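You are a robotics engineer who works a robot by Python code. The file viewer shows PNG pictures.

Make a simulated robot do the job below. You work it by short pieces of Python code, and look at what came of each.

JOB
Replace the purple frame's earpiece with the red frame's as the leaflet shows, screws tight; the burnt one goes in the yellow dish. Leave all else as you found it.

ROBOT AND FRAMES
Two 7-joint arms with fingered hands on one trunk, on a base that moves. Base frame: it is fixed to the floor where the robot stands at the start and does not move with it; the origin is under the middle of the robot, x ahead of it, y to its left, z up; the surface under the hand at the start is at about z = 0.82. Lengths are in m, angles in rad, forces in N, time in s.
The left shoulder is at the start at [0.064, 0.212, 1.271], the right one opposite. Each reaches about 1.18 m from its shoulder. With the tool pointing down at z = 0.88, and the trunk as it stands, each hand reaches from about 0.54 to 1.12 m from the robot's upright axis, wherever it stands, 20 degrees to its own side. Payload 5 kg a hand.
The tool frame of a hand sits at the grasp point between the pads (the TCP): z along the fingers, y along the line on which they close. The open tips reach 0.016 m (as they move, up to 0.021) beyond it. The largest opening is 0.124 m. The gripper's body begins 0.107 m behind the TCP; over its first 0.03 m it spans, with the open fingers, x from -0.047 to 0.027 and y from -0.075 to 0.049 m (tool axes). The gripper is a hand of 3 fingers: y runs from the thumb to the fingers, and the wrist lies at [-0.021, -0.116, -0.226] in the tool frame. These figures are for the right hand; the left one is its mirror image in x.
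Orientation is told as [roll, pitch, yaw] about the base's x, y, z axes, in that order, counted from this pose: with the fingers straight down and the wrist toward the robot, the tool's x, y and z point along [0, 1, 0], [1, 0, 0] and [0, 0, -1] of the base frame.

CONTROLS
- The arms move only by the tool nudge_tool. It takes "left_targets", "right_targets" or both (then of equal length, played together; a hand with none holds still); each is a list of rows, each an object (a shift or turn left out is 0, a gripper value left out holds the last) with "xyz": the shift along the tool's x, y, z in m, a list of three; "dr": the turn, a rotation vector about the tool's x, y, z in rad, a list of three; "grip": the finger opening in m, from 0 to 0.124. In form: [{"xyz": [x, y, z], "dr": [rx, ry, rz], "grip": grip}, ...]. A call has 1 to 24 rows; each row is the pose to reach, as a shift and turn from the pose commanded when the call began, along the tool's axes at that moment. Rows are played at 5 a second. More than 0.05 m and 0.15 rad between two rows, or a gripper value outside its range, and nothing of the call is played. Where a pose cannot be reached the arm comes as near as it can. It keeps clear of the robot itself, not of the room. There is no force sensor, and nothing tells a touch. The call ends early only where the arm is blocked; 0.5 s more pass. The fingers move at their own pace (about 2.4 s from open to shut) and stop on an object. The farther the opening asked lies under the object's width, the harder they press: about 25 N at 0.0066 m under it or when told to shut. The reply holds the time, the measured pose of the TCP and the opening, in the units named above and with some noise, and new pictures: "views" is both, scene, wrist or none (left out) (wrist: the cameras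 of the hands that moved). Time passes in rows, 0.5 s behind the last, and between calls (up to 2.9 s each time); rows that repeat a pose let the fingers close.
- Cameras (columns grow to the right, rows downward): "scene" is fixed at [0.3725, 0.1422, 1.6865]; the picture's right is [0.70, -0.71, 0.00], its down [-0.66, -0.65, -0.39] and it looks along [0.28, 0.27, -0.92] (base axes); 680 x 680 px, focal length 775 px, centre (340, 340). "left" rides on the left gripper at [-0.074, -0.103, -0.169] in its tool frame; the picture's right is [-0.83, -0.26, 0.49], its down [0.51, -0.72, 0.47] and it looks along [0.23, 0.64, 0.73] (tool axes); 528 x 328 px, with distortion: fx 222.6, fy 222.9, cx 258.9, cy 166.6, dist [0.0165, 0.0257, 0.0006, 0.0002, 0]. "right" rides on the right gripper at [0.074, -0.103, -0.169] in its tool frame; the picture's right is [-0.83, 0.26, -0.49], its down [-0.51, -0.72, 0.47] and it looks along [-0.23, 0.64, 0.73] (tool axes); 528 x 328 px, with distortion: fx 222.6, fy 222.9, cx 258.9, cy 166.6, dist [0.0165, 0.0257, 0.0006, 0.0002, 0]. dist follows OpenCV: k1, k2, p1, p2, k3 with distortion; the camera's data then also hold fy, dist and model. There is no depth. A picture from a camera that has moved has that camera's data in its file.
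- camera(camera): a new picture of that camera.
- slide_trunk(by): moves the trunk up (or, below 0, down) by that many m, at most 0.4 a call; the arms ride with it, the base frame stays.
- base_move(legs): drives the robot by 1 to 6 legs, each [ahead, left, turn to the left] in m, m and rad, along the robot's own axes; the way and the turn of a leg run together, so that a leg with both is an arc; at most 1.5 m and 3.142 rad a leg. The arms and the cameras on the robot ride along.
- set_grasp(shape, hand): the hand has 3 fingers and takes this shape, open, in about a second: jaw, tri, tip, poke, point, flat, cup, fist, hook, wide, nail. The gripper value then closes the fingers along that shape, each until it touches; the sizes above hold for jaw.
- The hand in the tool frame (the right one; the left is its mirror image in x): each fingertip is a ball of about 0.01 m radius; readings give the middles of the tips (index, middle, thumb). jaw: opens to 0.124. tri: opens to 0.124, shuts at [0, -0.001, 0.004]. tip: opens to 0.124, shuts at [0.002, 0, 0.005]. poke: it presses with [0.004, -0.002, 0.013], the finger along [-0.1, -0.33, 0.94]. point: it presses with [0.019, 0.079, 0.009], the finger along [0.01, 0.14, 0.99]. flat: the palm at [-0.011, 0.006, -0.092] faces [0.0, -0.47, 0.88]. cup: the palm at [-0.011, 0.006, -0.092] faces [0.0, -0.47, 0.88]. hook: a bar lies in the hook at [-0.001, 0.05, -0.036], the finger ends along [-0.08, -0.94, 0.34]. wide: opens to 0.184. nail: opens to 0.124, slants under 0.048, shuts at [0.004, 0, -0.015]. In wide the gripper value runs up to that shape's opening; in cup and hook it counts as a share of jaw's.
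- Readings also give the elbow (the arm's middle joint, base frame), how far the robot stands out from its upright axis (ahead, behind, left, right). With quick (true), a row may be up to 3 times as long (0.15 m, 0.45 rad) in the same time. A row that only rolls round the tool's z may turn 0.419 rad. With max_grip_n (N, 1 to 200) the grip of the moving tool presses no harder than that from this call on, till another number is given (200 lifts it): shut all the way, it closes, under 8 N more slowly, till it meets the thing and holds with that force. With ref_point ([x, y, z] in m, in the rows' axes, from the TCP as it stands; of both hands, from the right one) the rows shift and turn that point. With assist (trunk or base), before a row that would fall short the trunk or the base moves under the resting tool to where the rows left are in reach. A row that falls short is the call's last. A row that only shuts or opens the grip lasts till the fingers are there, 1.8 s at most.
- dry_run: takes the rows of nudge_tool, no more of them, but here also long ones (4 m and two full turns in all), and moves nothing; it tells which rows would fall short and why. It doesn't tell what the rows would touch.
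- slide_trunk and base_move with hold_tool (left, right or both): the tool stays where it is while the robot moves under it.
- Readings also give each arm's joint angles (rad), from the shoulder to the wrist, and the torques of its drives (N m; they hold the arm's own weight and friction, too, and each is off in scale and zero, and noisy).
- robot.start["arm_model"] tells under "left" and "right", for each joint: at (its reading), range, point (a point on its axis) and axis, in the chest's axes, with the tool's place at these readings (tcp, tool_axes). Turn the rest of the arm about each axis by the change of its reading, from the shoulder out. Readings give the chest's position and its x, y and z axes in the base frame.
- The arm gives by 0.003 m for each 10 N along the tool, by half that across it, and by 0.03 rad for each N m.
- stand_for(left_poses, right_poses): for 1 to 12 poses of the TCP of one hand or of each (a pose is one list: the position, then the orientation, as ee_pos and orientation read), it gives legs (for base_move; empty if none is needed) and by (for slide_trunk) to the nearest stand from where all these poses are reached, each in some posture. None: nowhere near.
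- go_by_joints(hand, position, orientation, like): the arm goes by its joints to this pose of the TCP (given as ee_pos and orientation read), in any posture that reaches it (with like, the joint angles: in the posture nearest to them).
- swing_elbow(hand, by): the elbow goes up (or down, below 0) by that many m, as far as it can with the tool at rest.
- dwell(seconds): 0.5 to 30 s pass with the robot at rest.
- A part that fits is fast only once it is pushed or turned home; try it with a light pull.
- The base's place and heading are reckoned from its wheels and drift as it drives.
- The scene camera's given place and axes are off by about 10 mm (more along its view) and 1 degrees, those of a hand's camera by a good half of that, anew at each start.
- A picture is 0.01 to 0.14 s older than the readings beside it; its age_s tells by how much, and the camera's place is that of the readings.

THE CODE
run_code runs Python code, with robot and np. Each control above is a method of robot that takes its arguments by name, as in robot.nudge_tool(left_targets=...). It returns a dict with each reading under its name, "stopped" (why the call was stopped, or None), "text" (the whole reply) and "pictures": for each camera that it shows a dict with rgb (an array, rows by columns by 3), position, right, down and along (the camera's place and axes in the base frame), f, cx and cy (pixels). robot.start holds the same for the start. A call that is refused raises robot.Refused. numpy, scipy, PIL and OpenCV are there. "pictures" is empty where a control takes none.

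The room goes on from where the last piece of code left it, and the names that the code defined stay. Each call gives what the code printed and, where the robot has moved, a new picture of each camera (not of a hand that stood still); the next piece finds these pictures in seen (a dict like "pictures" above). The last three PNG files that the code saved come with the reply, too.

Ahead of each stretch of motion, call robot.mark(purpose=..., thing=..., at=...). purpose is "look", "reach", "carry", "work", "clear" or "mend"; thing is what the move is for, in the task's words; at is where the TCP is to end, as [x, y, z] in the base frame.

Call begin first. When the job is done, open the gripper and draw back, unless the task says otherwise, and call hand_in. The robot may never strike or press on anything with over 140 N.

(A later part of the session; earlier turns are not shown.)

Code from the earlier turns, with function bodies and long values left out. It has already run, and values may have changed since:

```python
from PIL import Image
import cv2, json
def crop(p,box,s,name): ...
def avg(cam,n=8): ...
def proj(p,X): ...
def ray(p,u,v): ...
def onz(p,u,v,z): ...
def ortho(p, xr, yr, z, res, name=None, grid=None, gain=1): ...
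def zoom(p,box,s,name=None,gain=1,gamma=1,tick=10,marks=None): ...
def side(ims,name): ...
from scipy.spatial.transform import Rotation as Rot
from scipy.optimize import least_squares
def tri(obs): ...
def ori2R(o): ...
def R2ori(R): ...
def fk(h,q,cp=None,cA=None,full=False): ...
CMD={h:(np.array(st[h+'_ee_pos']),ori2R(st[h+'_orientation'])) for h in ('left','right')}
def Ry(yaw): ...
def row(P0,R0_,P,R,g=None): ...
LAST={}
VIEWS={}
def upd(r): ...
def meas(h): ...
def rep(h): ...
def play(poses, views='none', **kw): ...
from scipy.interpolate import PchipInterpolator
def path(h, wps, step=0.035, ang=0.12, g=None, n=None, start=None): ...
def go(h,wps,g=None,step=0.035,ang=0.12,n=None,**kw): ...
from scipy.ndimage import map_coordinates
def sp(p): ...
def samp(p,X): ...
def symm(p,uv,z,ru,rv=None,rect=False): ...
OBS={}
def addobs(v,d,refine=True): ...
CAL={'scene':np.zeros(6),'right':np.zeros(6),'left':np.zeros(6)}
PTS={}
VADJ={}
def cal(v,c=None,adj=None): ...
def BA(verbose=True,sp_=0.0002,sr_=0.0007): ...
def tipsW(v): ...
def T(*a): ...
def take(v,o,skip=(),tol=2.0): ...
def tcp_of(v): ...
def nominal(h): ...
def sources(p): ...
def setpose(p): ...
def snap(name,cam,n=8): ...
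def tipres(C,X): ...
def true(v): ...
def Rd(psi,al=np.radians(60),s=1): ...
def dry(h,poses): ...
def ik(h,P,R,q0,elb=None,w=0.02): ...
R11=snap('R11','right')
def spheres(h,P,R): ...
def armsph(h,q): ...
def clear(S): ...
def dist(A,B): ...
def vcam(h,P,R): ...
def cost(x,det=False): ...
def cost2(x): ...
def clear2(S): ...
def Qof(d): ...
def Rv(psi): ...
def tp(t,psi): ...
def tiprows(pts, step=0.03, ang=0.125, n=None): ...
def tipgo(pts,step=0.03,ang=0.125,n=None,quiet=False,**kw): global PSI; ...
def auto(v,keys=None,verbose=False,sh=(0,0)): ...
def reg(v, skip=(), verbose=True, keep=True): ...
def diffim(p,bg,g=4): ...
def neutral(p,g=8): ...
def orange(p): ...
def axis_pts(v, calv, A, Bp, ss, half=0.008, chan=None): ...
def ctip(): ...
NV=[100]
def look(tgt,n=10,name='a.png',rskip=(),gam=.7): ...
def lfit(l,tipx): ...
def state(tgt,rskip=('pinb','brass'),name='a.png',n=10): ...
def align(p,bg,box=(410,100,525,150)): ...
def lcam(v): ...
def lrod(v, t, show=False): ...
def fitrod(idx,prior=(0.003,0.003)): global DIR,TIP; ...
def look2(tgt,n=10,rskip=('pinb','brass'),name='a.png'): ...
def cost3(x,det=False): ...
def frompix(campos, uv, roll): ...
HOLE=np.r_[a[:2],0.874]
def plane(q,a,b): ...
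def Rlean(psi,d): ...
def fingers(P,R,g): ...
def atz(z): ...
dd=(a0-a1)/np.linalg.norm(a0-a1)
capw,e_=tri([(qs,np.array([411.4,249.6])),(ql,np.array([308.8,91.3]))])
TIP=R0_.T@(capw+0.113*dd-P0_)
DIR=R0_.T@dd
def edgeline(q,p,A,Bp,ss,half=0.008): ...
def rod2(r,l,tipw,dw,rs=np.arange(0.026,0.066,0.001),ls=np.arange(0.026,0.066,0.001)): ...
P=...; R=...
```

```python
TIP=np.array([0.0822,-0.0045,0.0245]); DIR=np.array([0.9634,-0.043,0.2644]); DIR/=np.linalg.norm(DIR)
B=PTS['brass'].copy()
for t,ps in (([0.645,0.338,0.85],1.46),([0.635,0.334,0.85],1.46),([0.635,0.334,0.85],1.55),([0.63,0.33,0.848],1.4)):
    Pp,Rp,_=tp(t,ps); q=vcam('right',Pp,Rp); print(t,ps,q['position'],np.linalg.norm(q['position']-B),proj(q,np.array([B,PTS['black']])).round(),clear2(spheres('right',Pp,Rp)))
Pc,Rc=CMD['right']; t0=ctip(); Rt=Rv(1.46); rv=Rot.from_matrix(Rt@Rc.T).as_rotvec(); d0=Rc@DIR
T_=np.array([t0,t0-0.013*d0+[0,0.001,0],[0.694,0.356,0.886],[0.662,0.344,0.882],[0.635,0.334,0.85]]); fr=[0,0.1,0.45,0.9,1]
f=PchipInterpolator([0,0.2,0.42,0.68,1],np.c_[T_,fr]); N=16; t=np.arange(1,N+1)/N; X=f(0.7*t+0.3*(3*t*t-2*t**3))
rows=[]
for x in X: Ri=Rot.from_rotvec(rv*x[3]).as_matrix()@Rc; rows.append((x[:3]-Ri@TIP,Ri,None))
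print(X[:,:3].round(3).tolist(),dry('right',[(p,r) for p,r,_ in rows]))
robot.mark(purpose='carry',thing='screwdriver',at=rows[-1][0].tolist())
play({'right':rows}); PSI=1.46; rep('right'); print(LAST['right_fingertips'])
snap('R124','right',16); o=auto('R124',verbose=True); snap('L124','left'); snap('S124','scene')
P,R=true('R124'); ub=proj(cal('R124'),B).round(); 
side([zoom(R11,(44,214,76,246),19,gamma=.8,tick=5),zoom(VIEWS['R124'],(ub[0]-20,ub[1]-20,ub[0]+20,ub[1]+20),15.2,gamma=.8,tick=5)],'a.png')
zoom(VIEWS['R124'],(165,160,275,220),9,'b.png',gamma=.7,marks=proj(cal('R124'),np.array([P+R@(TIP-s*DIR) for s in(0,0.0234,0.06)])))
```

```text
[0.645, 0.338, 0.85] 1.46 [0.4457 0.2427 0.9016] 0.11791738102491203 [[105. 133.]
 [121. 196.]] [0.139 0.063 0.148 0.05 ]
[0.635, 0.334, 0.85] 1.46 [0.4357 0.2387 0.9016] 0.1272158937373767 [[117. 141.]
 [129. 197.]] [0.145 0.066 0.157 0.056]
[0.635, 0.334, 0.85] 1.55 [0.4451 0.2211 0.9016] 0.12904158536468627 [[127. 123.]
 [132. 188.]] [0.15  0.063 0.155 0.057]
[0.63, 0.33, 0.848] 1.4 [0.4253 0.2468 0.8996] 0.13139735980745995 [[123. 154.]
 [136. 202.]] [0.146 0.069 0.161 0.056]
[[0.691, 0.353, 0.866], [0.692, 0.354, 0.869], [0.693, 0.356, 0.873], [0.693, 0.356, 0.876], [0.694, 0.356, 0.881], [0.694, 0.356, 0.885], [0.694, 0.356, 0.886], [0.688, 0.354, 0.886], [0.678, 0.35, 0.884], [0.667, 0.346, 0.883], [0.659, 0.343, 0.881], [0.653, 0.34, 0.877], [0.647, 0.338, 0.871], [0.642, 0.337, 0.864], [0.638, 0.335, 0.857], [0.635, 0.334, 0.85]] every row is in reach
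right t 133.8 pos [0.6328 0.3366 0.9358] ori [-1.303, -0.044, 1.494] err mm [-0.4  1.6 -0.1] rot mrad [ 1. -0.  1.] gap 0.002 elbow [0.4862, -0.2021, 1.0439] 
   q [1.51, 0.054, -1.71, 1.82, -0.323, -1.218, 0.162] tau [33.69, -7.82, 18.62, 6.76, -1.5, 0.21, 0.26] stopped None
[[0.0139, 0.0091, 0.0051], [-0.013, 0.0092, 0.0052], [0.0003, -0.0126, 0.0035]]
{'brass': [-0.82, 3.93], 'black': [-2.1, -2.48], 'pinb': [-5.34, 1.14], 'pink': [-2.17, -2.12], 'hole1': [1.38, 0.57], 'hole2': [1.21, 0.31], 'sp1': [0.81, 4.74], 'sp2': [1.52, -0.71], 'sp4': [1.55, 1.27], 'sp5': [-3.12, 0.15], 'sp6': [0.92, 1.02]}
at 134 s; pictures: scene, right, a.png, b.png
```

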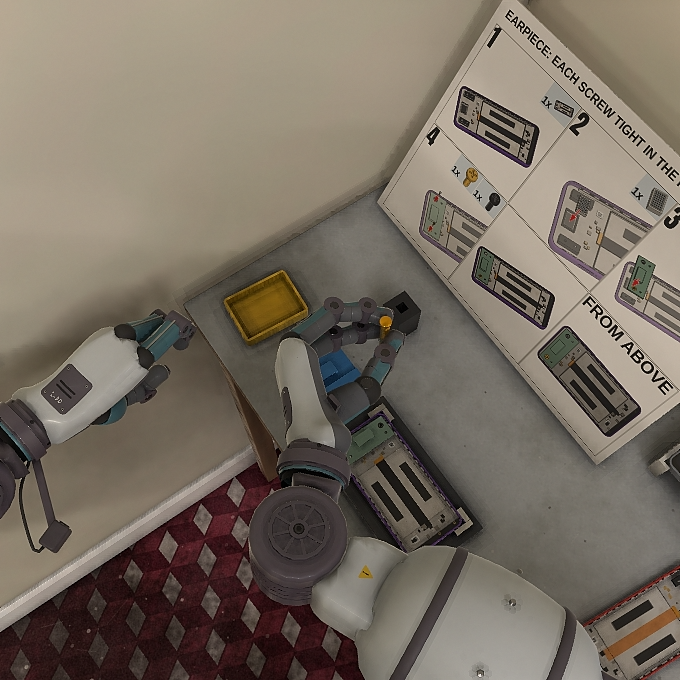

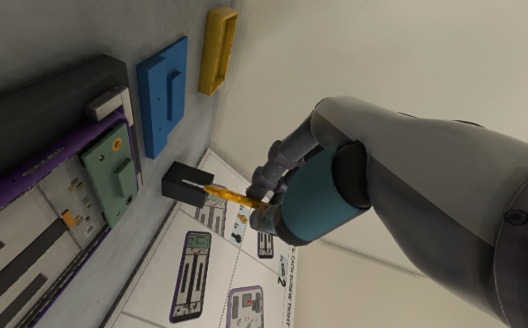

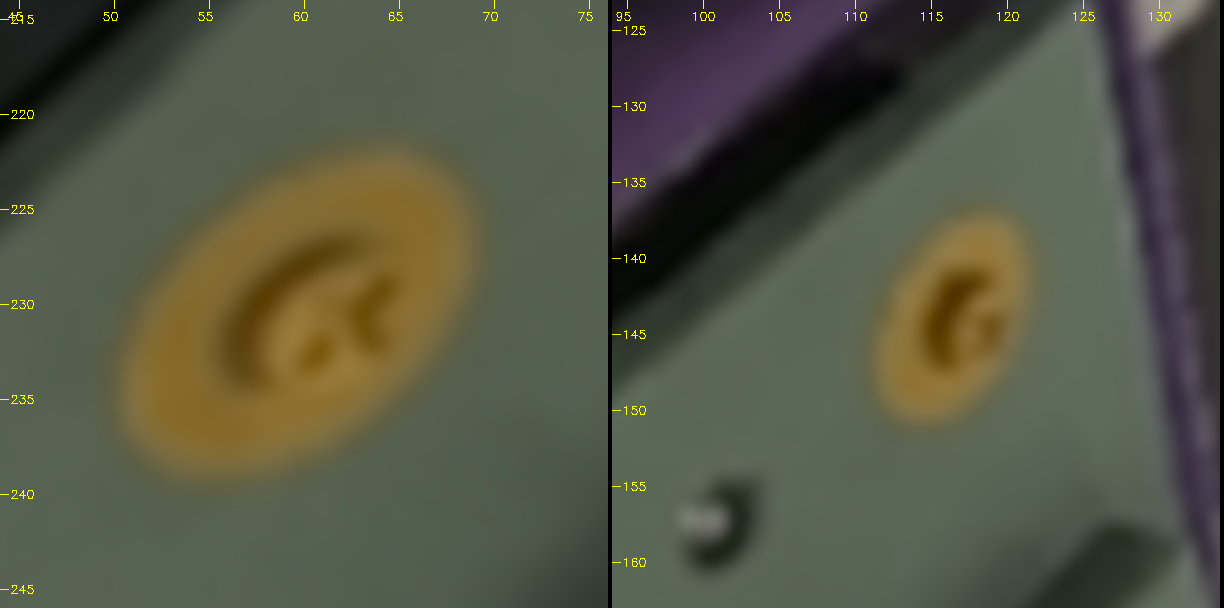

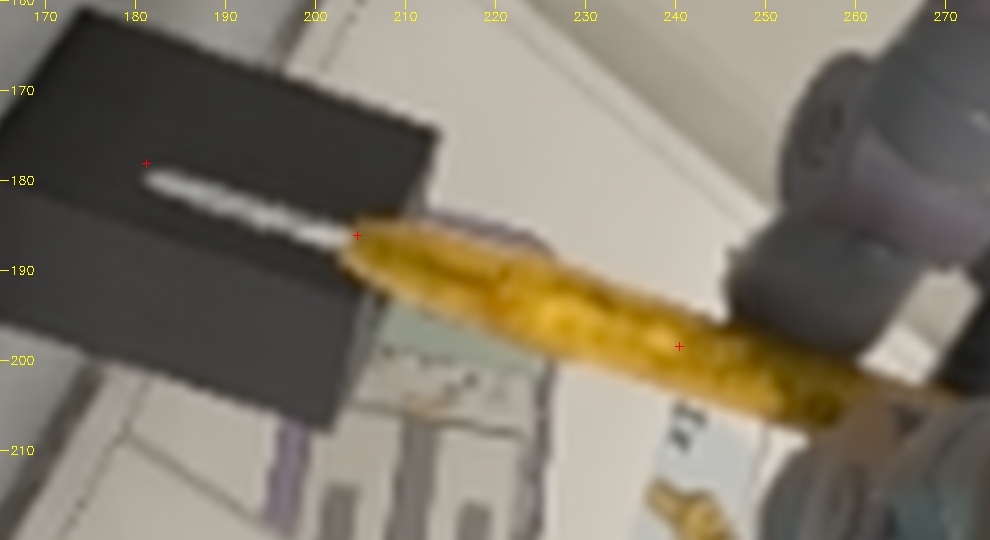

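```python
zoom(VIEWS['R124'],(70,60,200,240),6,'c.png',gamma=.7,marks=proj(cal('R124'),np.array([PTS[k] for k in('brass','black','pinb','pink','hole1','hole2','sp4','sp6')])))
def ringfit(v,uv,k='brass'):
    # centre of the ring from its outer rim only
    p=VIEWS[v]; sp(p); q=cal(v); q['spl']=p['spl']; X0=onz(q,*uv,PTS[k][2]); a=np.linspace(0,2*np.pi,48,endpoint=False); D=np.c_[np.cos(a),np.sin(a),0*a]; rr=np.linspace(0.0024,0.0052,57)
    for it in range(3):
        c=samp(q,X0+rr[:,None,None]*D[None]); val=(c[...,0]-c[...,1]) if k=='brass' else -c[...,1]
        g=-np.gradient(val,axis=0); w=np.clip(g,0,None)**3; r=(w*rr[:,None]).sum(0)/w.sum(0)
        s=least_squares(lambda x:(x[0]+D[:,:2]@x[1:]-r)*1e4,[0.0035,0,0],loss='soft_l1'); X0=X0+np.r_[s.x[1:],0]
    return proj(q,X0),s.x[0]
print(ringfit('R11',(59.8,230.3)),OBS[('R11','brass')],ringfit('R124',(116.4,144)),ringfit('R3',OBS[('R3','brass')]),OBS[('R3','brass')])
```

```text
(array([ 59.9909, 230.4247]), np.float64(0.003438237380876965)) [ 60.1056 230.4738] (array([116.4981, 143.9888]), np.float64(0.0035163232005413396)) (array([ 27.373 , 296.2395]), np.float64(0.0034675971479343837)) [ 27.3079 296.2078]
at 134 s; pictures: c.png
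```

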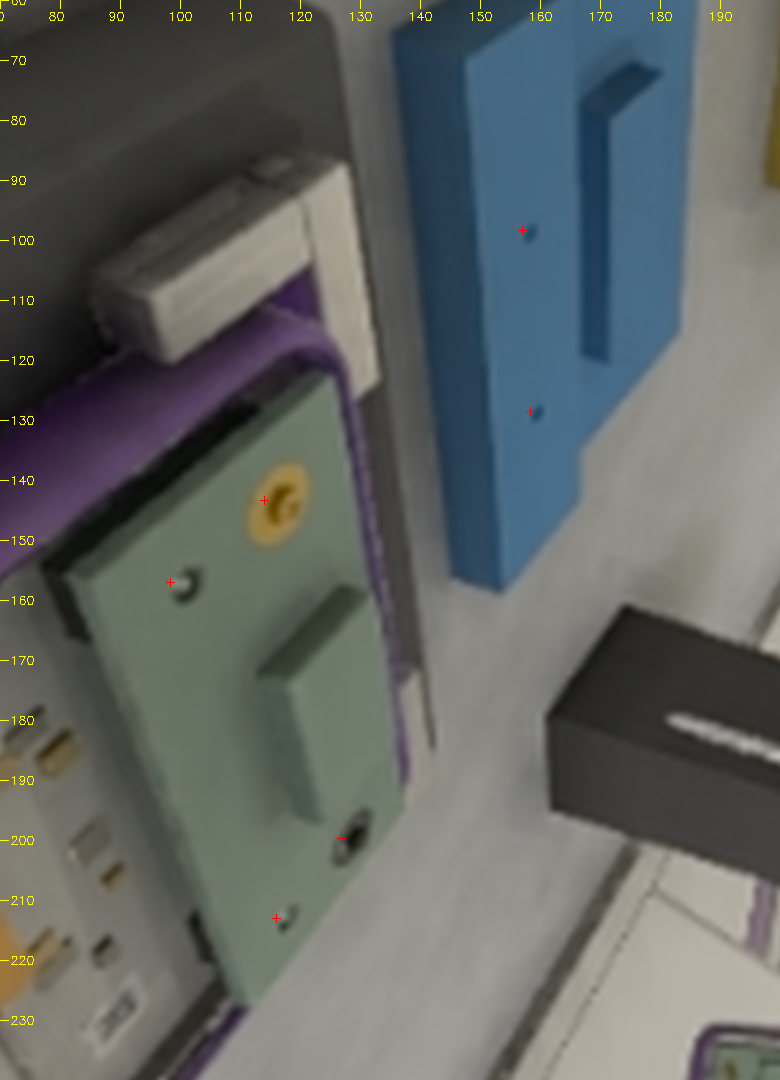

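```python
OBS[('R124','brass')]=ringfit('R124',(116.4,144))[0]; OBS[('R11','brass')]=ringfit('R11',(59.8,230.3))[0]
addobs('R124',{'black':(128.4,199.7),'hole1':(158.2,98.7),'hole2':(159.3,128.7),'pinb':(100.7,157.3)})
o=auto('R124'); take('R124',o,skip=('brass','black','pinb','pink','hole1','hole2','sp1','sp5'),tol=2.5)
BA(False,sp_=0.0005,sr_=0.0012); B=PTS['brass'].copy(); print(B,PTS['black'],PTS['hole1'],PTS['hole2'],CAL['right'],VADJ['R124']*1e3)
ims=[]
for v in ('R11','R124'):
    q=cal(v); c=onz(q,*OBS[(v,'brass')],B[2]); rowi=[]
    for h in (0.0006,0.0009,0.0012,0.0015):
        im=ortho(q,(c[0]-0.004,c[0]+0.004),(c[1]-0.004,c[1]+0.004),B[2]+h,0.000027,gain=1.5)[:296,:296].copy()
        cv2.drawMarker(im,(148,148),(255,0,0),cv2.MARKER_CROSS,9,1); cv2.circle(im,(148,148),int(0.0016/0.000027),(0,0,255),1); rowi.append(im)
    ims.append(np.hstack(rowi))
Image.fromarray(np.vstack(ims)).save('a.png')
```

```text
[0.5337 0.2931 0.8417] [0.5809 0.2841 0.8417] [0.5604 0.3534 0.828 ] [0.5879 0.3482 0.828 ] [-0.0033  0.0019 -0.0117 -0.0126  0.0092 -0.0055] [-0.6233 -0.6895 -0.467   0.3059 -0.0726 -0.4434]
at 134 s; pictures: a.png
```

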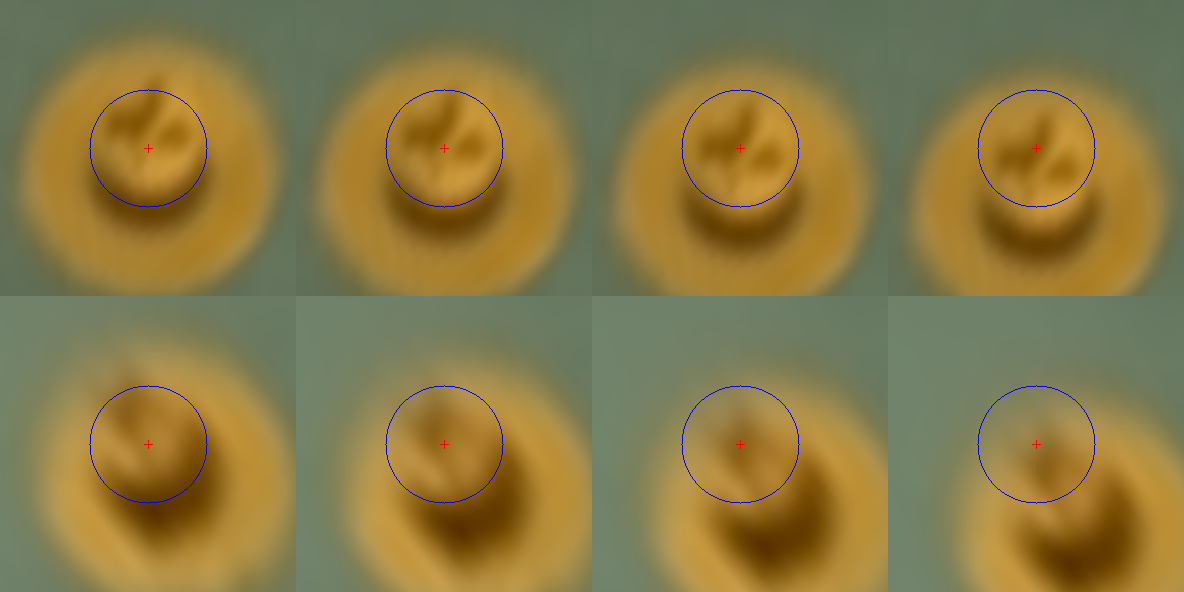

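```python
LREF=cal('L7')
def coneend(q,p,t,d):
    s=np.arange(0.012,0.034,0.0001); uv=proj(q,t-np.outer(s,d)); val=map_coordinates(orange(p),[uv[:,1],uv[:,0]],order=1)
    return s[np.argmax(val>0.5*(np.median(val[:40])+val[-30:].mean()))]
P,R=true('R124'); t,d,ang=rod2('R124','L124',P+R@TIP,R@DIR); ce=coneend(cal('R124'),VIEWS['R124'],t,d); cl=coneend(lcam('L124')[0],VIEWS['L124'],t,d)
print(ang,R.T@(t-P),R.T@d,ce,cl,proj(cal('R124'),t))
qr=cal('R124'); rr=ray(qr,181.0,179.7); A_=np.array([d,-rr]).T; s_=np.linalg.lstsq(A_,qr['position']-t,rcond=None)[0]; print('tip beyond',s_[0])
zoom(VIEWS['L124'],(330,40,420,140),9,'a.png',gamma=.8,marks=proj(lcam('L124')[0],t-np.outer([0,0.0234,0.06],d)))
SL=armsph('left',np.array(LAST['left_joint angles']))
for k in ('brass','black'):
  for ps in (0.8,0.9,1.0,1.1,1.2,2.9,3.0,3.1,3.2,3.3):
    Pp,Rp,_=tp(PTS[k],ps); S=spheres('right',Pp,Rp); print(k,ps,clear2(S),round(dist(S,SL),3))
print(dry('right',[tp(B+[0.05,0.02,0.01],1.3)[:2]]+[tp(B,p)[:2] for p in (1.2,1.0,0.9,0.8,1.2,1.6,2.0,2.4,2.8,3.2,3.3)]))
```

```text
39.539319007945856 [ 0.0817 -0.0049  0.0264] [ 0.9535 -0.0422  0.2983] 0.023299999999999932 0.024799999999999923 [181.0538 179.5716]
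tip beyond 3.887203310564575e-06
brass 0.8 [0.173 0.09  0.227 0.123] 0.01
brass 0.9 [0.181 0.09  0.229 0.124] 0.026
brass 1.0 [0.184 0.09  0.232 0.126] 0.046
brass 1.1 [0.187 0.09  0.234 0.128] 0.067
brass 1.2 [0.191 0.09  0.236 0.13 ] 0.081
brass 2.9 [0.258 0.052 0.121 0.125] 0.159
brass 3.0 [0.257 0.052 0.1   0.124] 0.161
brass 3.1 [0.255 0.052 0.08  0.123] 0.164
brass 3.2 [0.252 0.052 0.062 0.121] 0.166
brass 3.3 [0.25  0.052 0.047 0.121] 0.169
black 0.8 [0.173 0.09  0.184 0.088] 0.03
black 0.9 [0.181 0.09  0.186 0.089] 0.044
black 1.0 [0.184 0.09  0.188 0.09 ] 0.062
black 1.1 [0.187 0.09  0.19  0.091] 0.082
black 1.2 [0.191 0.09  0.193 0.093] 0.104
black 2.9 [0.258 0.051 0.079 0.095] 0.18
black 3.0 [0.257 0.051 0.058 0.093] 0.182
black 3.1 [0.255 0.051 0.037 0.092] 0.185
black 3.2 [0.252 0.051 0.019 0.09 ] 0.187
black 3.3 [0.25  0.051 0.004 0.089] 0.19
every row is in reach
at 134 s; pictures: scene, a.png
```

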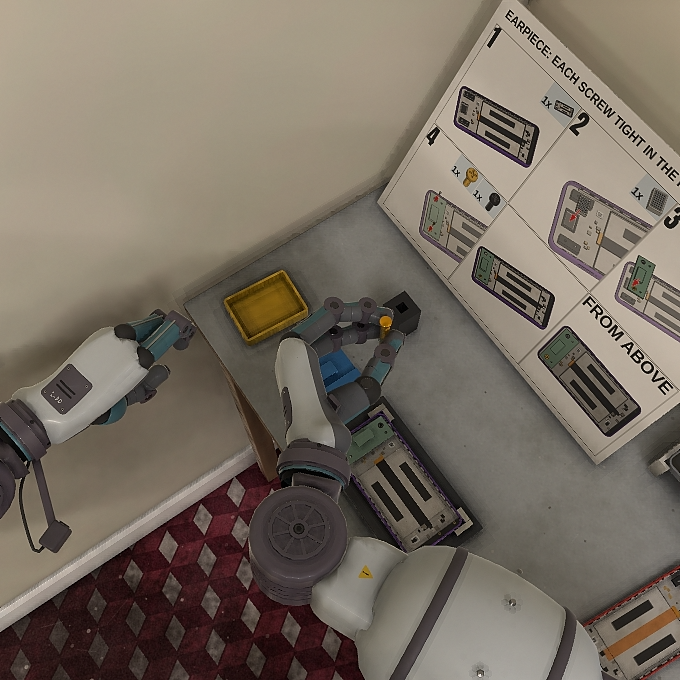

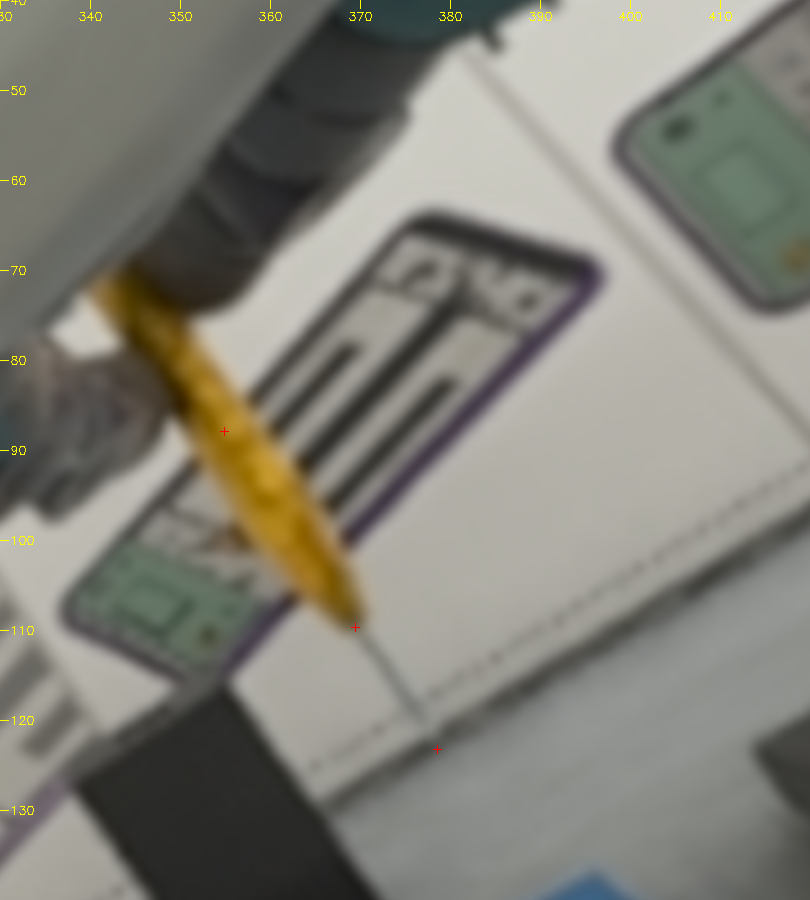

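```python
TIP=R.T@(t-P); DIR=R.T@d
def setrod(t_,d_):
    global TIP,DIR
    TIP=np.array(t_); DIR=np.array(d_)/np.linalg.norm(d_)
ERR=t-ctip(); print(ERR)
setrod(TIP+[-0.0004,0,0.0013],DIR+[-0.006,0,0.018])
seq=[(np.array([0.585,0.313,0.8515]),1.38),(B+[0,0,0.0035]-ERR,1.3)]
robot.mark(purpose='reach',thing='brass screw',at=tp(*seq[-1])[0].tolist())
tipgo(seq,step=0.022)
HIST=[]
def regR(v,skip=()):
    # like reg, but the first guess may be a few pixels off
    best=None
    for sh in ((0,0),(1.5,0),(-1.5,0),(0,1.5),(0,-1.5)):
        pass
    reg(v,skip=skip,verbose=True)
def look3(tgt,skip=('brass','pinb'),n=10,name='a.png',s=14):
    NV[0]+=1; r='R%d'%(NV[0]+100); l='L%d'%(NV[0]+100); snap(r,'right',n); snap(l,'left',n); reg(r,skip=skip)
    P,R=true(r); t,d,ang=rod2(r,l,P+R@TIP,R@DIR); ce=coneend(cal(r),VIEWS[r],t,d); t=t-(ce-0.0233)*d; ql=lcam(l)[0]; cl=coneend(ql,VIEWS[l],t,d)
    dt=R.T@d; tt=R.T@(t-P); HIST.append((LAST['t'],r,l,tt,dt,t-tgt))
    print(r,'t',LAST['t'],'psi %.2f ang %d'%(PSI,ang),'tip-target',np.round((t-tgt)*1e3,2),'left cone %+.2f'%((cl-0.0234)*1e3),'\n  in tool',np.round(tt*1e3,1),'twist %.1f ytilt %.1f'%(np.degrees(np.arcsin(dt[2])),np.degrees(np.arcsin(dt[1]))),'grip z %.1f'%((tt-dt*tt[0]/dt[0])[2]*1e3),'lean',np.round(d[:2],3),'arm err',np.round((P+R@TIP-ctip())*1e3,2))
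    X=np.array([t,tgt]); ur=proj(cal(r),X); ul=proj(ql,X); a=ur[1].round(); b=ul[1].round()
    side([zoom(VIEWS[r],(a[0]-12,a[1]-18,a[0]+34,a[1]+22),s,gamma=.7,marks=ur,tick=5),zoom(VIEWS[l],(b[0]-26,b[1]-30,b[0]+14,b[1]+10),s,gamma=.7,marks=ul,tick=5)],name)
    return t,d,tt,dt
t,d,tt,dt=look3(B)
```

```text
[-0.0009  0.0009  0.0002]
right t 135.7 pos [0.5345 0.2965 0.9319] ori [-1.25, -0.041, 1.331] err mm [0.2 3.  0.9] rot mrad [-2. -1.  1.] gap 0.002 elbow [0.4598, -0.1854, 1.0019] 
   q [1.41, 0.021, -1.744, 1.991, -0.377, -1.576, 0.143] tau [28.24, -8.78, 16.17, 7.42, -1.55, 0.38, 0.21] stopped None
R215 ['pink', 'hole1'] rms 0.08 [-0.1 -0.7 -0.4 -0.7 -0.   0.1]
R215 t 135.7 psi 1.30 ang 43 tip-target [-4.15  0.8   3.98] left cone -0.20 
  in tool [82.2 -5.5 23.1] twist 14.7 ytilt -2.5 grip z 1.6 lean [-0.062  0.011] arm err [-0.33  1.23  0.19]
at 136 s; pictures: scene, right, a.png
```

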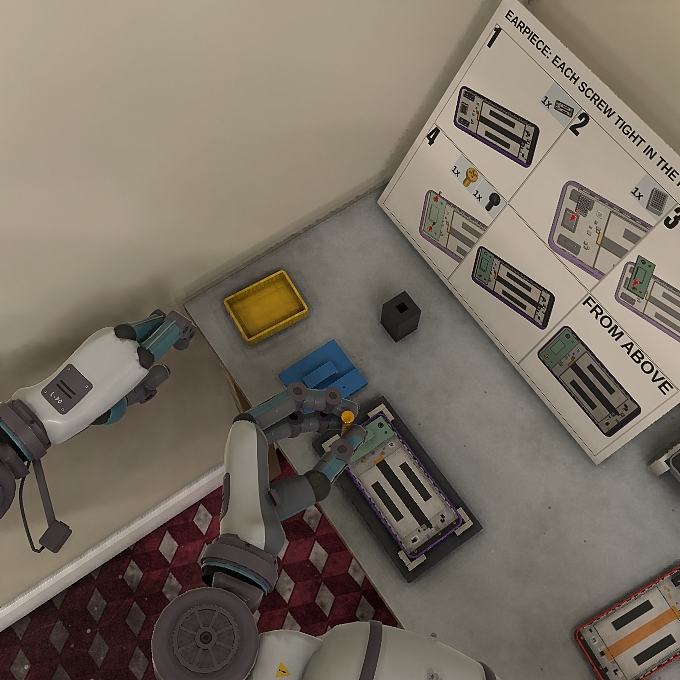

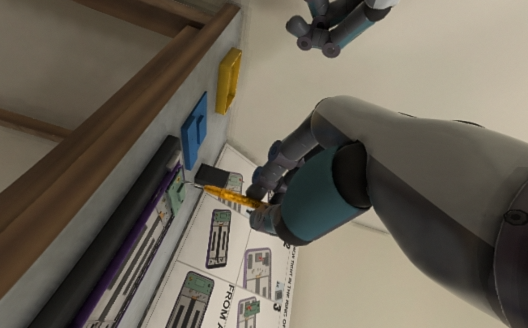

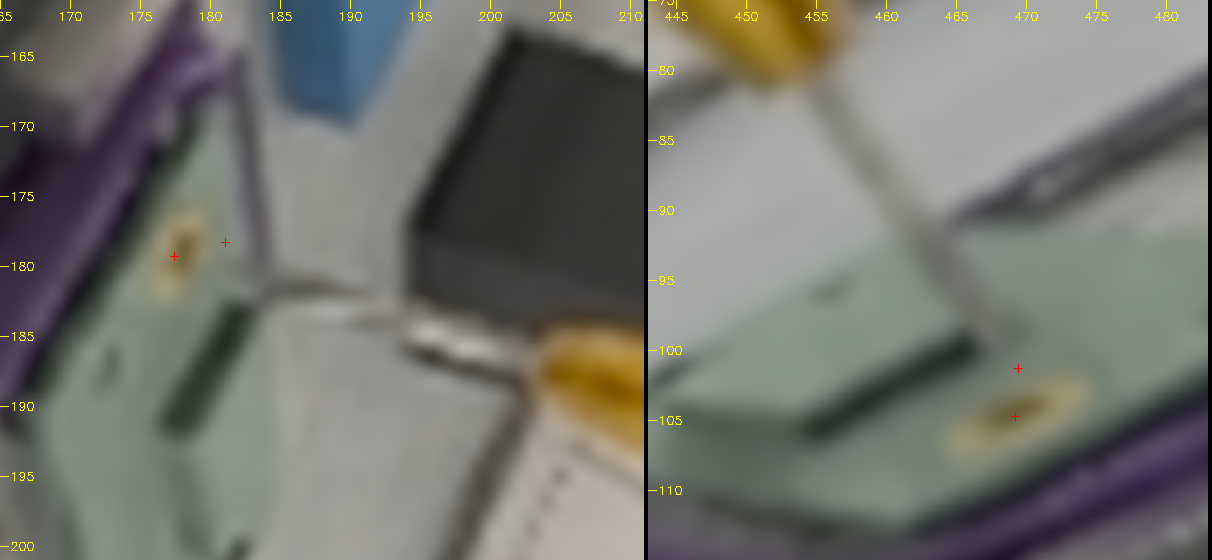

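```python
def chroma(p):
    f=p['fl']; return 0.5*(f[...,0]+f[...,1])-f[...,2]
def edges(q,p,A,dw,ss,half=0.009):
    o=chroma(p); tt=np.linspace(-half,half,181); n=np.cross(-dw,A-q['position']); n/=np.linalg.norm(n); out=[]
    for s in ss:
        uv=proj(q,A-dw*s+np.outer(tt,n)); val=map_coordinates(o,[uv[:,1],uv[:,0]],order=3,mode='nearest')
        if val.max()<35: continue
        ins=np.where(val>0.5*val.max())[0]; a,b=ins[0],ins[-1]
        if a<14 or b>166 or b-a<25: continue
        e=[]
        for i0,sg in ((a,1),(b,-1)):
            i=i0
            for it in range(2):
                lo=val[np.clip(i-sg*np.arange(18,28),0,180)].mean(); hi=val[np.clip(i+sg*np.arange(14,22),0,180)].mean(); j=np.clip(i+sg*np.arange(-16,17),0,180)
                cov=np.clip((val[j]-lo)/(hi-lo+1e-6),0,1); x=i+sg*(16.5-cov.sum()); i=int(round(x))
            e.append(-half+x*(tt[1]-tt[0]))
        out.append((s,e[0],e[1]))
    return np.array(out),n
def edgeline(q,p,A,Bp,ss,half=0.009,dbg=False):
    dw=(A-Bp)/np.linalg.norm(A-Bp); E,n=edges(q,p,A,dw,ss,half); mid=E[:,1:].mean(1)
    c=least_squares(lambda c:(np.polyval(c,E[:,0])-mid)*1e4,[0,0],loss='soft_l1',f_scale=0.7).x
    if dbg: print(np.round(mid*1e3,2),np.round((E[:,2]-E[:,1])*1e3,1))
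    X0=A+c[1]*n; X1=A-0.08*dw+np.polyval(c,0.08)*n
    nn=np.cross(X0-q['position'],X1-q['position']); nn/=np.linalg.norm(nn); return nn,nn@q['position']
for r,l in (('R121','L121'),('R123','L123'),('R124','L124'),('R215','L215')):
    P,R=true(r); t,d,ang=rod2(r,l,P+R@np.array([0.0822,-0.0045,0.0245]),R@DIR); print(r,np.round(R.T@(t-P)*1e3,1),R.T@d,proj(cal(r),t)); edgeline(cal(r),VIEWS[r],t,t-d,np.arange(0.026,0.07,0.003),dbg=True)
zoom(VIEWS['R215'],(170,165,265,215),12,'a.png',gamma=.7,marks=proj(cal('R215'),t-np.outer([0,0.01,0.02,0.04,0.06],d)))
```

```text
R121 [83.1 -3.  22.1] [ 0.9701 -0.015   0.2424] [181.7668 175.4471]
[-0.39 -0.07  0.06  0.04 -0.04 -0.14  0.12  0.14  0.07  0.03  0.02  0.03 -0.16 -1.21 -0.61] [5.1 6.7 7.4 7.4 7.1 8.1 9.4 9.4 9.3 9.  8.6 8.6 8.2 6.1 7. ]
R123 [82.2 -4.2 24.4] [ 0.9629 -0.0321  0.2678] [181.3695 177.8395]
[-0.23 -0.1   0.07  0.13 -0.07  0.    0.14  0.08 -0.04 -0.02  0.01  0.09  0.01 -0.78 -0.37] [5.6 6.8 7.2 6.9 7.3 8.9 9.5 9.7 9.3 8.9 8.8 8.6 8.4 7.1 7.6]
R124 [81.8 -5.  25.5] [ 0.9592 -0.0447  0.279 ] [181.0308 179.19  ]
[-0.06 -0.07 -0.04 -0.02  0.02  0.14  0.16 -0.02  0.08  0.06  0.12 -0.04 -0.26 -0.47 -1.14] [6.7 7.6 8.1 8.2 8.4 9.1 9.2 9.2 9.1 8.8 8.6 8.4 8.3 8.  6.5]
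R215 [82.6 -6.1 23. ] [ 0.9678 -0.0564  0.2453] [180.353  178.6184]
[-0.1  -0.08 -0.01 -0.02  0.03  0.06  0.08  0.3  -0.02  0.02  0.09  0.03 -0.66 -0.42 -0.33] [6.  7.2 8.  8.1 8.2 9.2 9.3 9.5 9.1 9.1 9.  8.5 7.5 7.7 7.9]
at 136 s; pictures: a.png
```

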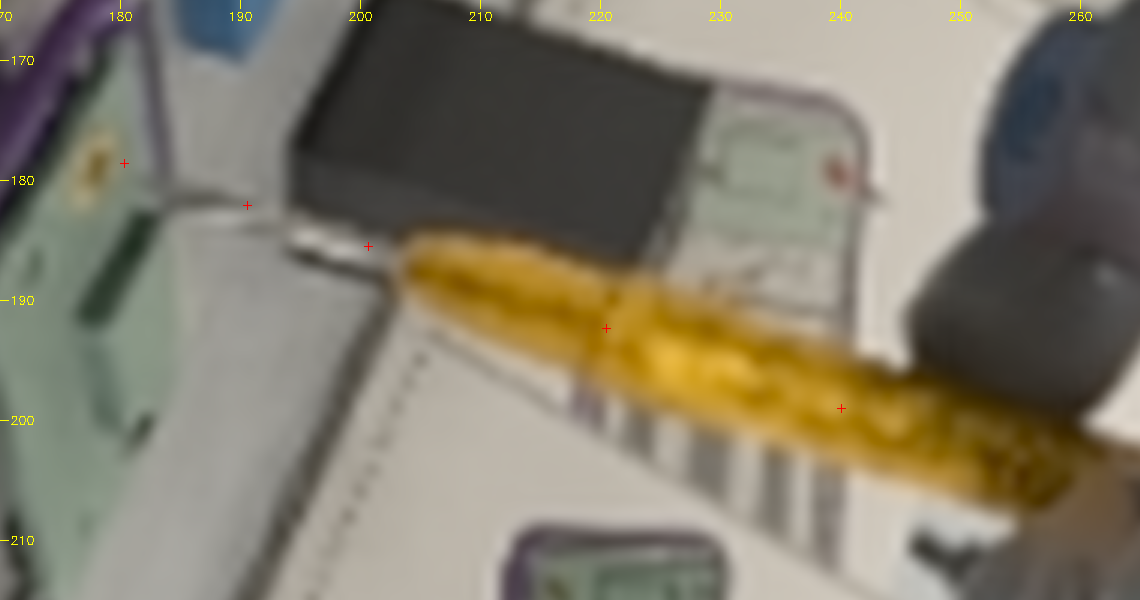

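```python
def lin(p):
    if 'lin' not in p or p.get('linid')!=id(p['fl']): p['lin']=255*(np.clip(p['fl'],0,255)/255)**2.2; p['linid']=id(p['fl'])
    return p['lin']
def chroma(p):
    f=lin(p); return 2.2*(f[...,0]-1.12*f[...,2])
SS=np.arange(0.026,0.060,0.001)
for r,l in (('R121','L121'),('R123','L123'),('R124','L124'),('R215','L215')):
    P,R=true(r); t,d,ang=rod2(r,l,P+R@np.array([0.0822,-0.0045,0.0245]),R@DIR,SS,SS); print(r,np.round(R.T@(t-P)*1e3,1),R.T@d,proj(cal(r),t)); edgeline(cal(r),VIEWS[r],t,t-d,np.arange(0.026,0.062,0.003),dbg=True)
a=zoom(VIEWS['R215'],(170,165,265,215),12,gamma=.7,marks=proj(cal('R215'),t-np.outer([0,0.01,0.02,0.04,0.06],d)))
q=dict(VIEWS['R215']); q['fl']=np.repeat(chroma(q)[...,None],3,2)+30
Image.fromarray(np.vstack([a,zoom(q,(170,165,265,215),12,marks=proj(cal('R215'),t-np.outer([0,0.01,0.02,0.04,0.06],d)))])).save('a.png')
```

```text
R121 [84.1 -4.4 18.8] [ 0.9852 -0.0449  0.1657] [180.8716 174.5344]
[-0.75 -0.01  0.17  0.04 -0.59 -1.17  0.07  0.18 -0.12  0.34 -0.35 -0.37 -1.03] [5.3 6.8 7.  6.  4.3 5.8 8.7 9.2 9.  9.  7.6 7.4 6.6]
R123 [82.6 -4.  23.3] [ 0.9714 -0.0279  0.236 ] [181.375  177.0149]
[-0.13  0.09  0.13  0.06 -0.43 -1.56 -1.15  0.23  0.04  0.21  0.07 -1.    0.33] [7.  8.7 6.5 4.3 5.2 5.3 6.4 9.7 8.8 9.1 8.1 5.6 8.2]
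R124 [82.5 -5.2 23.4] [ 0.9756 -0.0484  0.2144] [180.8368 178.0412]
[-0.2   0.03 -0.1   0.05  0.13  0.34  0.69 -0.95 -1.36  0.97  1.2  -0.95 -0.83] [ 6.4  7.7  8.7  8.5  9.1  9.7  9.6  6.   6.6 11.  11.1  7.2  6.6]
R215 [82.7 -6.8 23.7] [ 0.9661 -0.0668  0.2495] [179.8172 179.3976]
[-0.02 -0.06  0.07 -0.03 -0.15  0.31  0.8  -1.13 -1.24  0.51  0.8  -1.6  -1.32] [ 6.7  7.7  8.6  8.8  9.   9.1 10.5  4.5  5.9 10.3 10.1  6.7  6.4]
at 136 s; pictures: a.png
```

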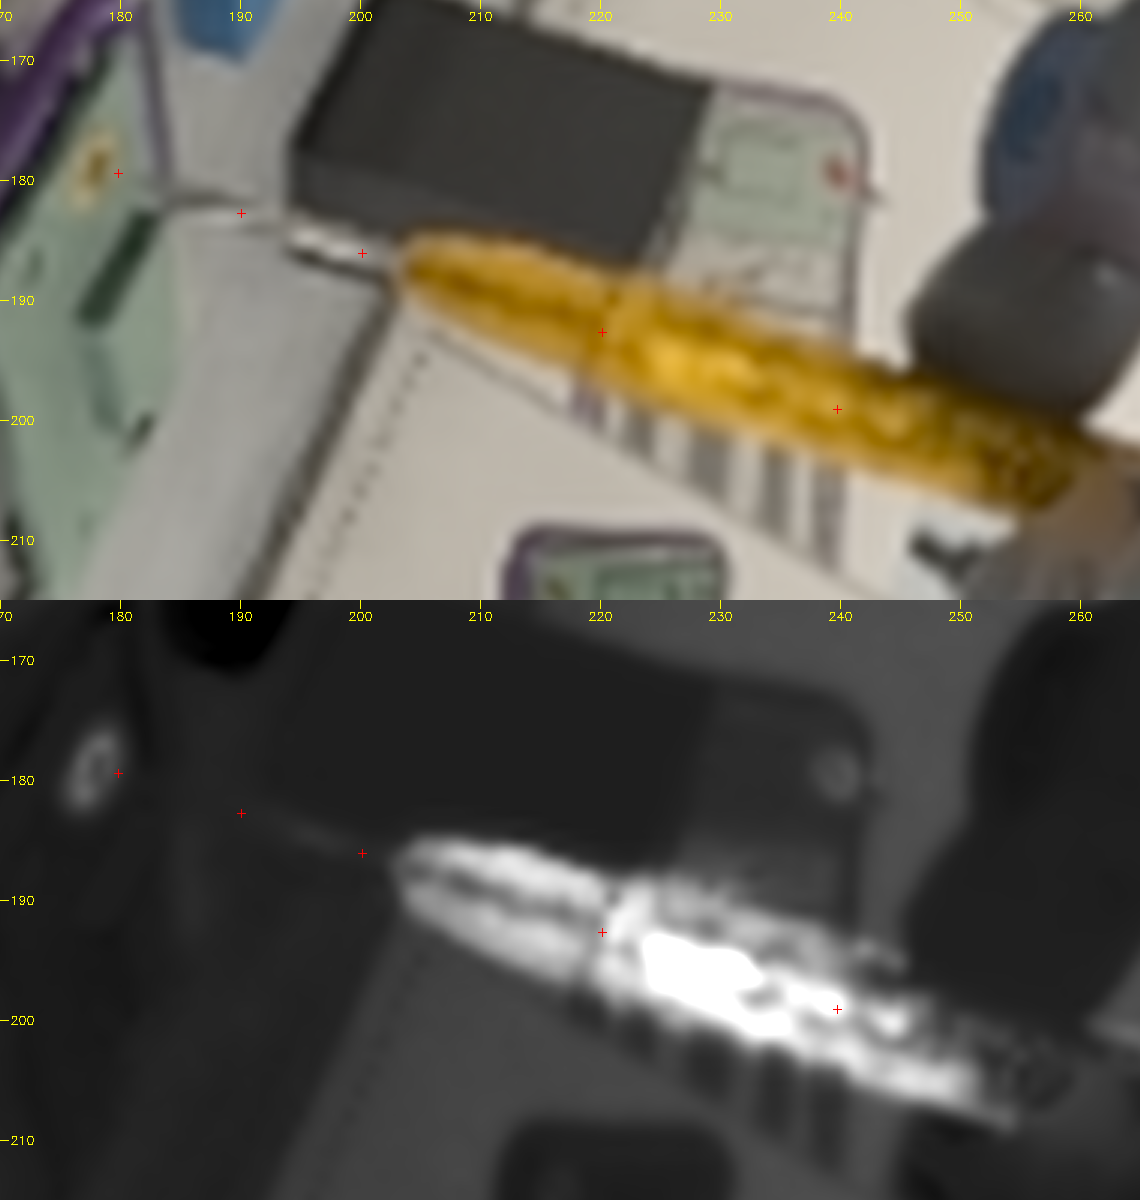

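```python
def rad(s): return np.interp(s,[0.023,0.026,0.029,0.032,0.038,0.040,0.048,0.052,0.07],[0.0015,0.0028,0.0035,0.0038,0.004,0.0045,0.0045,0.0044,0.0044])
GAM=1.6
def edgeline(q,p,A,Bp,ss,dbg=False):
    dw=(A-Bp)/np.linalg.norm(A-Bp); n=np.cross(-dw,A-q['position']); n/=np.linalg.norm(n); f=(np.clip(p['fl'],0,255)/255)**GAM
    def S(X): 
        uv=proj(q,X); return np.stack([map_coordinates(f[...,c],[uv[...,1],uv[...,0]],order=1,mode='nearest') for c in range(3)],-1)
    # coarse start from the orange mask
    o=orange(p); tt=np.linspace(-0.012,0.012,97); uv=proj(q,A-ss[:,None,None]*dw+tt[None,:,None]*n); w=np.clip(map_coordinates(o,[uv[...,1],uv[...,0]],order=1,mode='nearest'),0.45,0.7)-0.45
    ok=w.sum(1)>2; c=np.polyfit(ss[ok],(w*tt).sum(1)[ok]/w.sum(1)[ok],1); ss=ss[ok]
    x=np.linspace(-0.0028,0.0028,29)
    for it in range(4):
        E=[]
        for sg in (-1,1):
            pos=np.polyval(c,ss)+sg*rad(ss); C=sum(S(A-(ss+ds)[:,None,None]*dw+(pos[:,None]+sg*x[None])[...,None]*n) for ds in(-0.0005,0,0.0005))/3
            F=C[:,3:8].mean(1); Bg=C[:,-5:].mean(1); D=F-Bg; D=D-0.6*D.mean(1,keepdims=True); nrm=((F-Bg)*D).sum(1)
            cov=np.clip(((C-Bg[:,None])*D[:,None]).sum(2)/(nrm[:,None]+1e-9),0,1)[:,6:24]
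            E.append(pos+sg*(x[6]-0.0001+cov.sum(1)*0.0002))
        mid=(E[0]+E[1])/2; c=least_squares(lambda c:(np.polyval(c,ss)-mid)*1e4,c,loss='soft_l1',f_scale=0.7).x
    if dbg: print(np.round(mid[::3]*1e3,2),np.round((E[1]-E[0]-2*rad(ss))[::3]*1e3,1))
    X0=A+c[1]*n; X1=A-0.08*dw+np.polyval(c,0.08)*n
    nn=np.cross(X0-q['position'],X1-q['position']); nn/=np.linalg.norm(nn); return nn,nn@q['position']
for GAM in (1.0,2.2):
  for r,l in (('R121','L121'),('R123','L123'),('R124','L124'),('R215','L215')):
    P,R=true(r); t,d,ang=rod2(r,l,P+R@np.array([0.0822,-0.0045,0.0245]),R@DIR,SS,SS); print(GAM,r,np.round(R.T@(t-P)*1e3,1),R.T@d,proj(cal(r),t),proj(cal(r),t-0.015*d)); edgeline(cal(r),VIEWS[r],t,t-d,SS,dbg=True)
side([zoom(VIEWS[v],(178,172,210,192),20,gamma=.8,tick=5) for v in('R124','R215')],'a.png')
```

```text
1.0 R121 [83.3 -3.7 21.2] [ 0.9757 -0.0343  0.2165] [181.401 175.441] [196.4694 181.1769]
[-0.11 -0.01  0.09  0.05 -0.07 -0.1   0.01  0.04 -0.08  0.01 -0.01 -0.  ] [-0.3 -0.1 -0.1 -0.1 -0.5 -0.4  0.2  0.4  0.6  0.2  0.   0.1]
1.0 R123 [82.5 -4.6 23.7] [ 0.9677 -0.0441  0.2483] [181.1276 177.7225] [196.1991 183.0211]
[-0.04 -0.05  0.05  0.02 -0.06  0.17  0.07  0.01 -0.06 -0.08 -0.01  0.06] [-0.2 -0.2 -0.2 -0.2 -0.3  0.4  0.4  0.6  0.4  0.3  0.1  0. ]
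1.0 R124 [81.8 -5.1 25.7] [ 0.9559 -0.0466  0.2899] [181.0041 179.4201] [196.0235 184.296 ]
[-0.01 -0.1   0.06 -0.04 -0.    0.12  0.19 -0.02 -0.1  -0.04  0.    0.04] [ 1.3  0.6  0.4  0.4  0.3  0.4  0.6  0.3  0.1 -0.1  0.  -0.1]
1.0 R215 [82.6 -5.4 23.1] [ 0.9681 -0.0435  0.2467] [180.6862 178.0882] [195.8253 183.4296]
[-0.03 -0.    0.07  0.01 -0.03  0.01 -0.07  0.07 -0.   -0.06 -0.07  0.28] [ 0.2 -0.1  0.2  0.2  0.3  0.3  0.2  0.4  0.3 -0.1 -0.1  0.1]
2.2 R121 [83.9 -3.8 19.4] [ 0.9833 -0.0369  0.1783] [181.1619 174.4479] [196.2906 180.5114]
[-0.47 -0.12  0.06  0.14  0.06  0.17 -0.05  0.   -0.24  0.15 -0.04 -0.02] [ 0.1  0.  -0.4 -0.6 -1.  -0.3 -0.2  0.3  0.5  0.2 -0.2 -0.4]
2.2 R123 [82.6 -4.1 23.3] [ 0.9711 -0.0359  0.2361] [181.3252 177.0993] [196.331  182.6056]
[-0.29 -0.33  0.01  0.18 -0.01  0.39  0.09 -0.07 -0.13 -0.17  0.01  0.16] [ 0.4  0.5 -0.6 -1.  -0.7  0.6  0.3  0.7  0.2  0.3 -0.2 -0.1]
2.2 R124 [82.  -5.5 24.9] [ 0.9616 -0.0565  0.2687] [180.7736 179.1863] [195.9113 184.1408]
[-0.1  -0.   -0.   -0.13 -0.06  0.24  0.51  0.17 -0.19 -0.12 -0.04  0.06] [1.2 1.1 1.4 0.8 1.  1.  1.1 0.4 0.6 0.5 0.6 0.5]
2.2 R215 [82.2 -5.9 24.2] [ 0.9622 -0.0555  0.2666] [180.5317 179.143 ] [195.7219 184.1473]
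[ 0.21 -0.05  0.05 -0.04 -0.14 -0.04  0.23  0.42  0.23 -0.28 -0.01  0.16] [0.4 0.3 0.5 0.4 0.4 0.3 0.6 0.6 0.7 1.  0.6 1.1]
at 136 s; pictures: a.png
```

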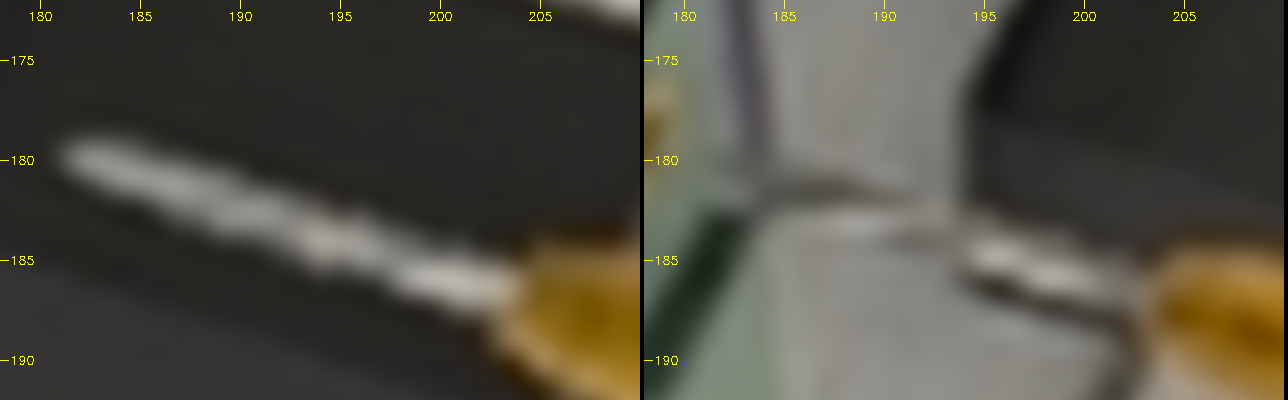

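```python
import inspect
t,d,tt,dt=look3(B,skip=('pinb',),n=16)
snap('S216','scene',4)
Image.fromarray(VIEWS['R216']['fl'].clip(0,255).astype(np.uint8)).resize((1056,656),Image.LANCZOS).save('b.png')
side([zoom(VIEWS['S216'],(0,0,680,680),1.2,tick=0), zoom(VIEWS['L216'],(380,0,528,200),4,gamma=.7,tick=20)],'c.png')
```

```text
R216 ['pink', 'hole1'] rms 0.08 [-0.1 -0.7 -0.4 -0.7  0.   0.1]
R216 t 135.7 psi 1.30 ang 43 tip-target [-3.3   0.34  3.78] left cone -0.10 
  in tool [82.1 -5.7 24.1] twist 15.3 ytilt -2.9 grip z 1.6 lean [-0.053  0.002] arm err [-0.37  1.22  0.19]
at 136 s; pictures: a.png, b.png, c.png
```

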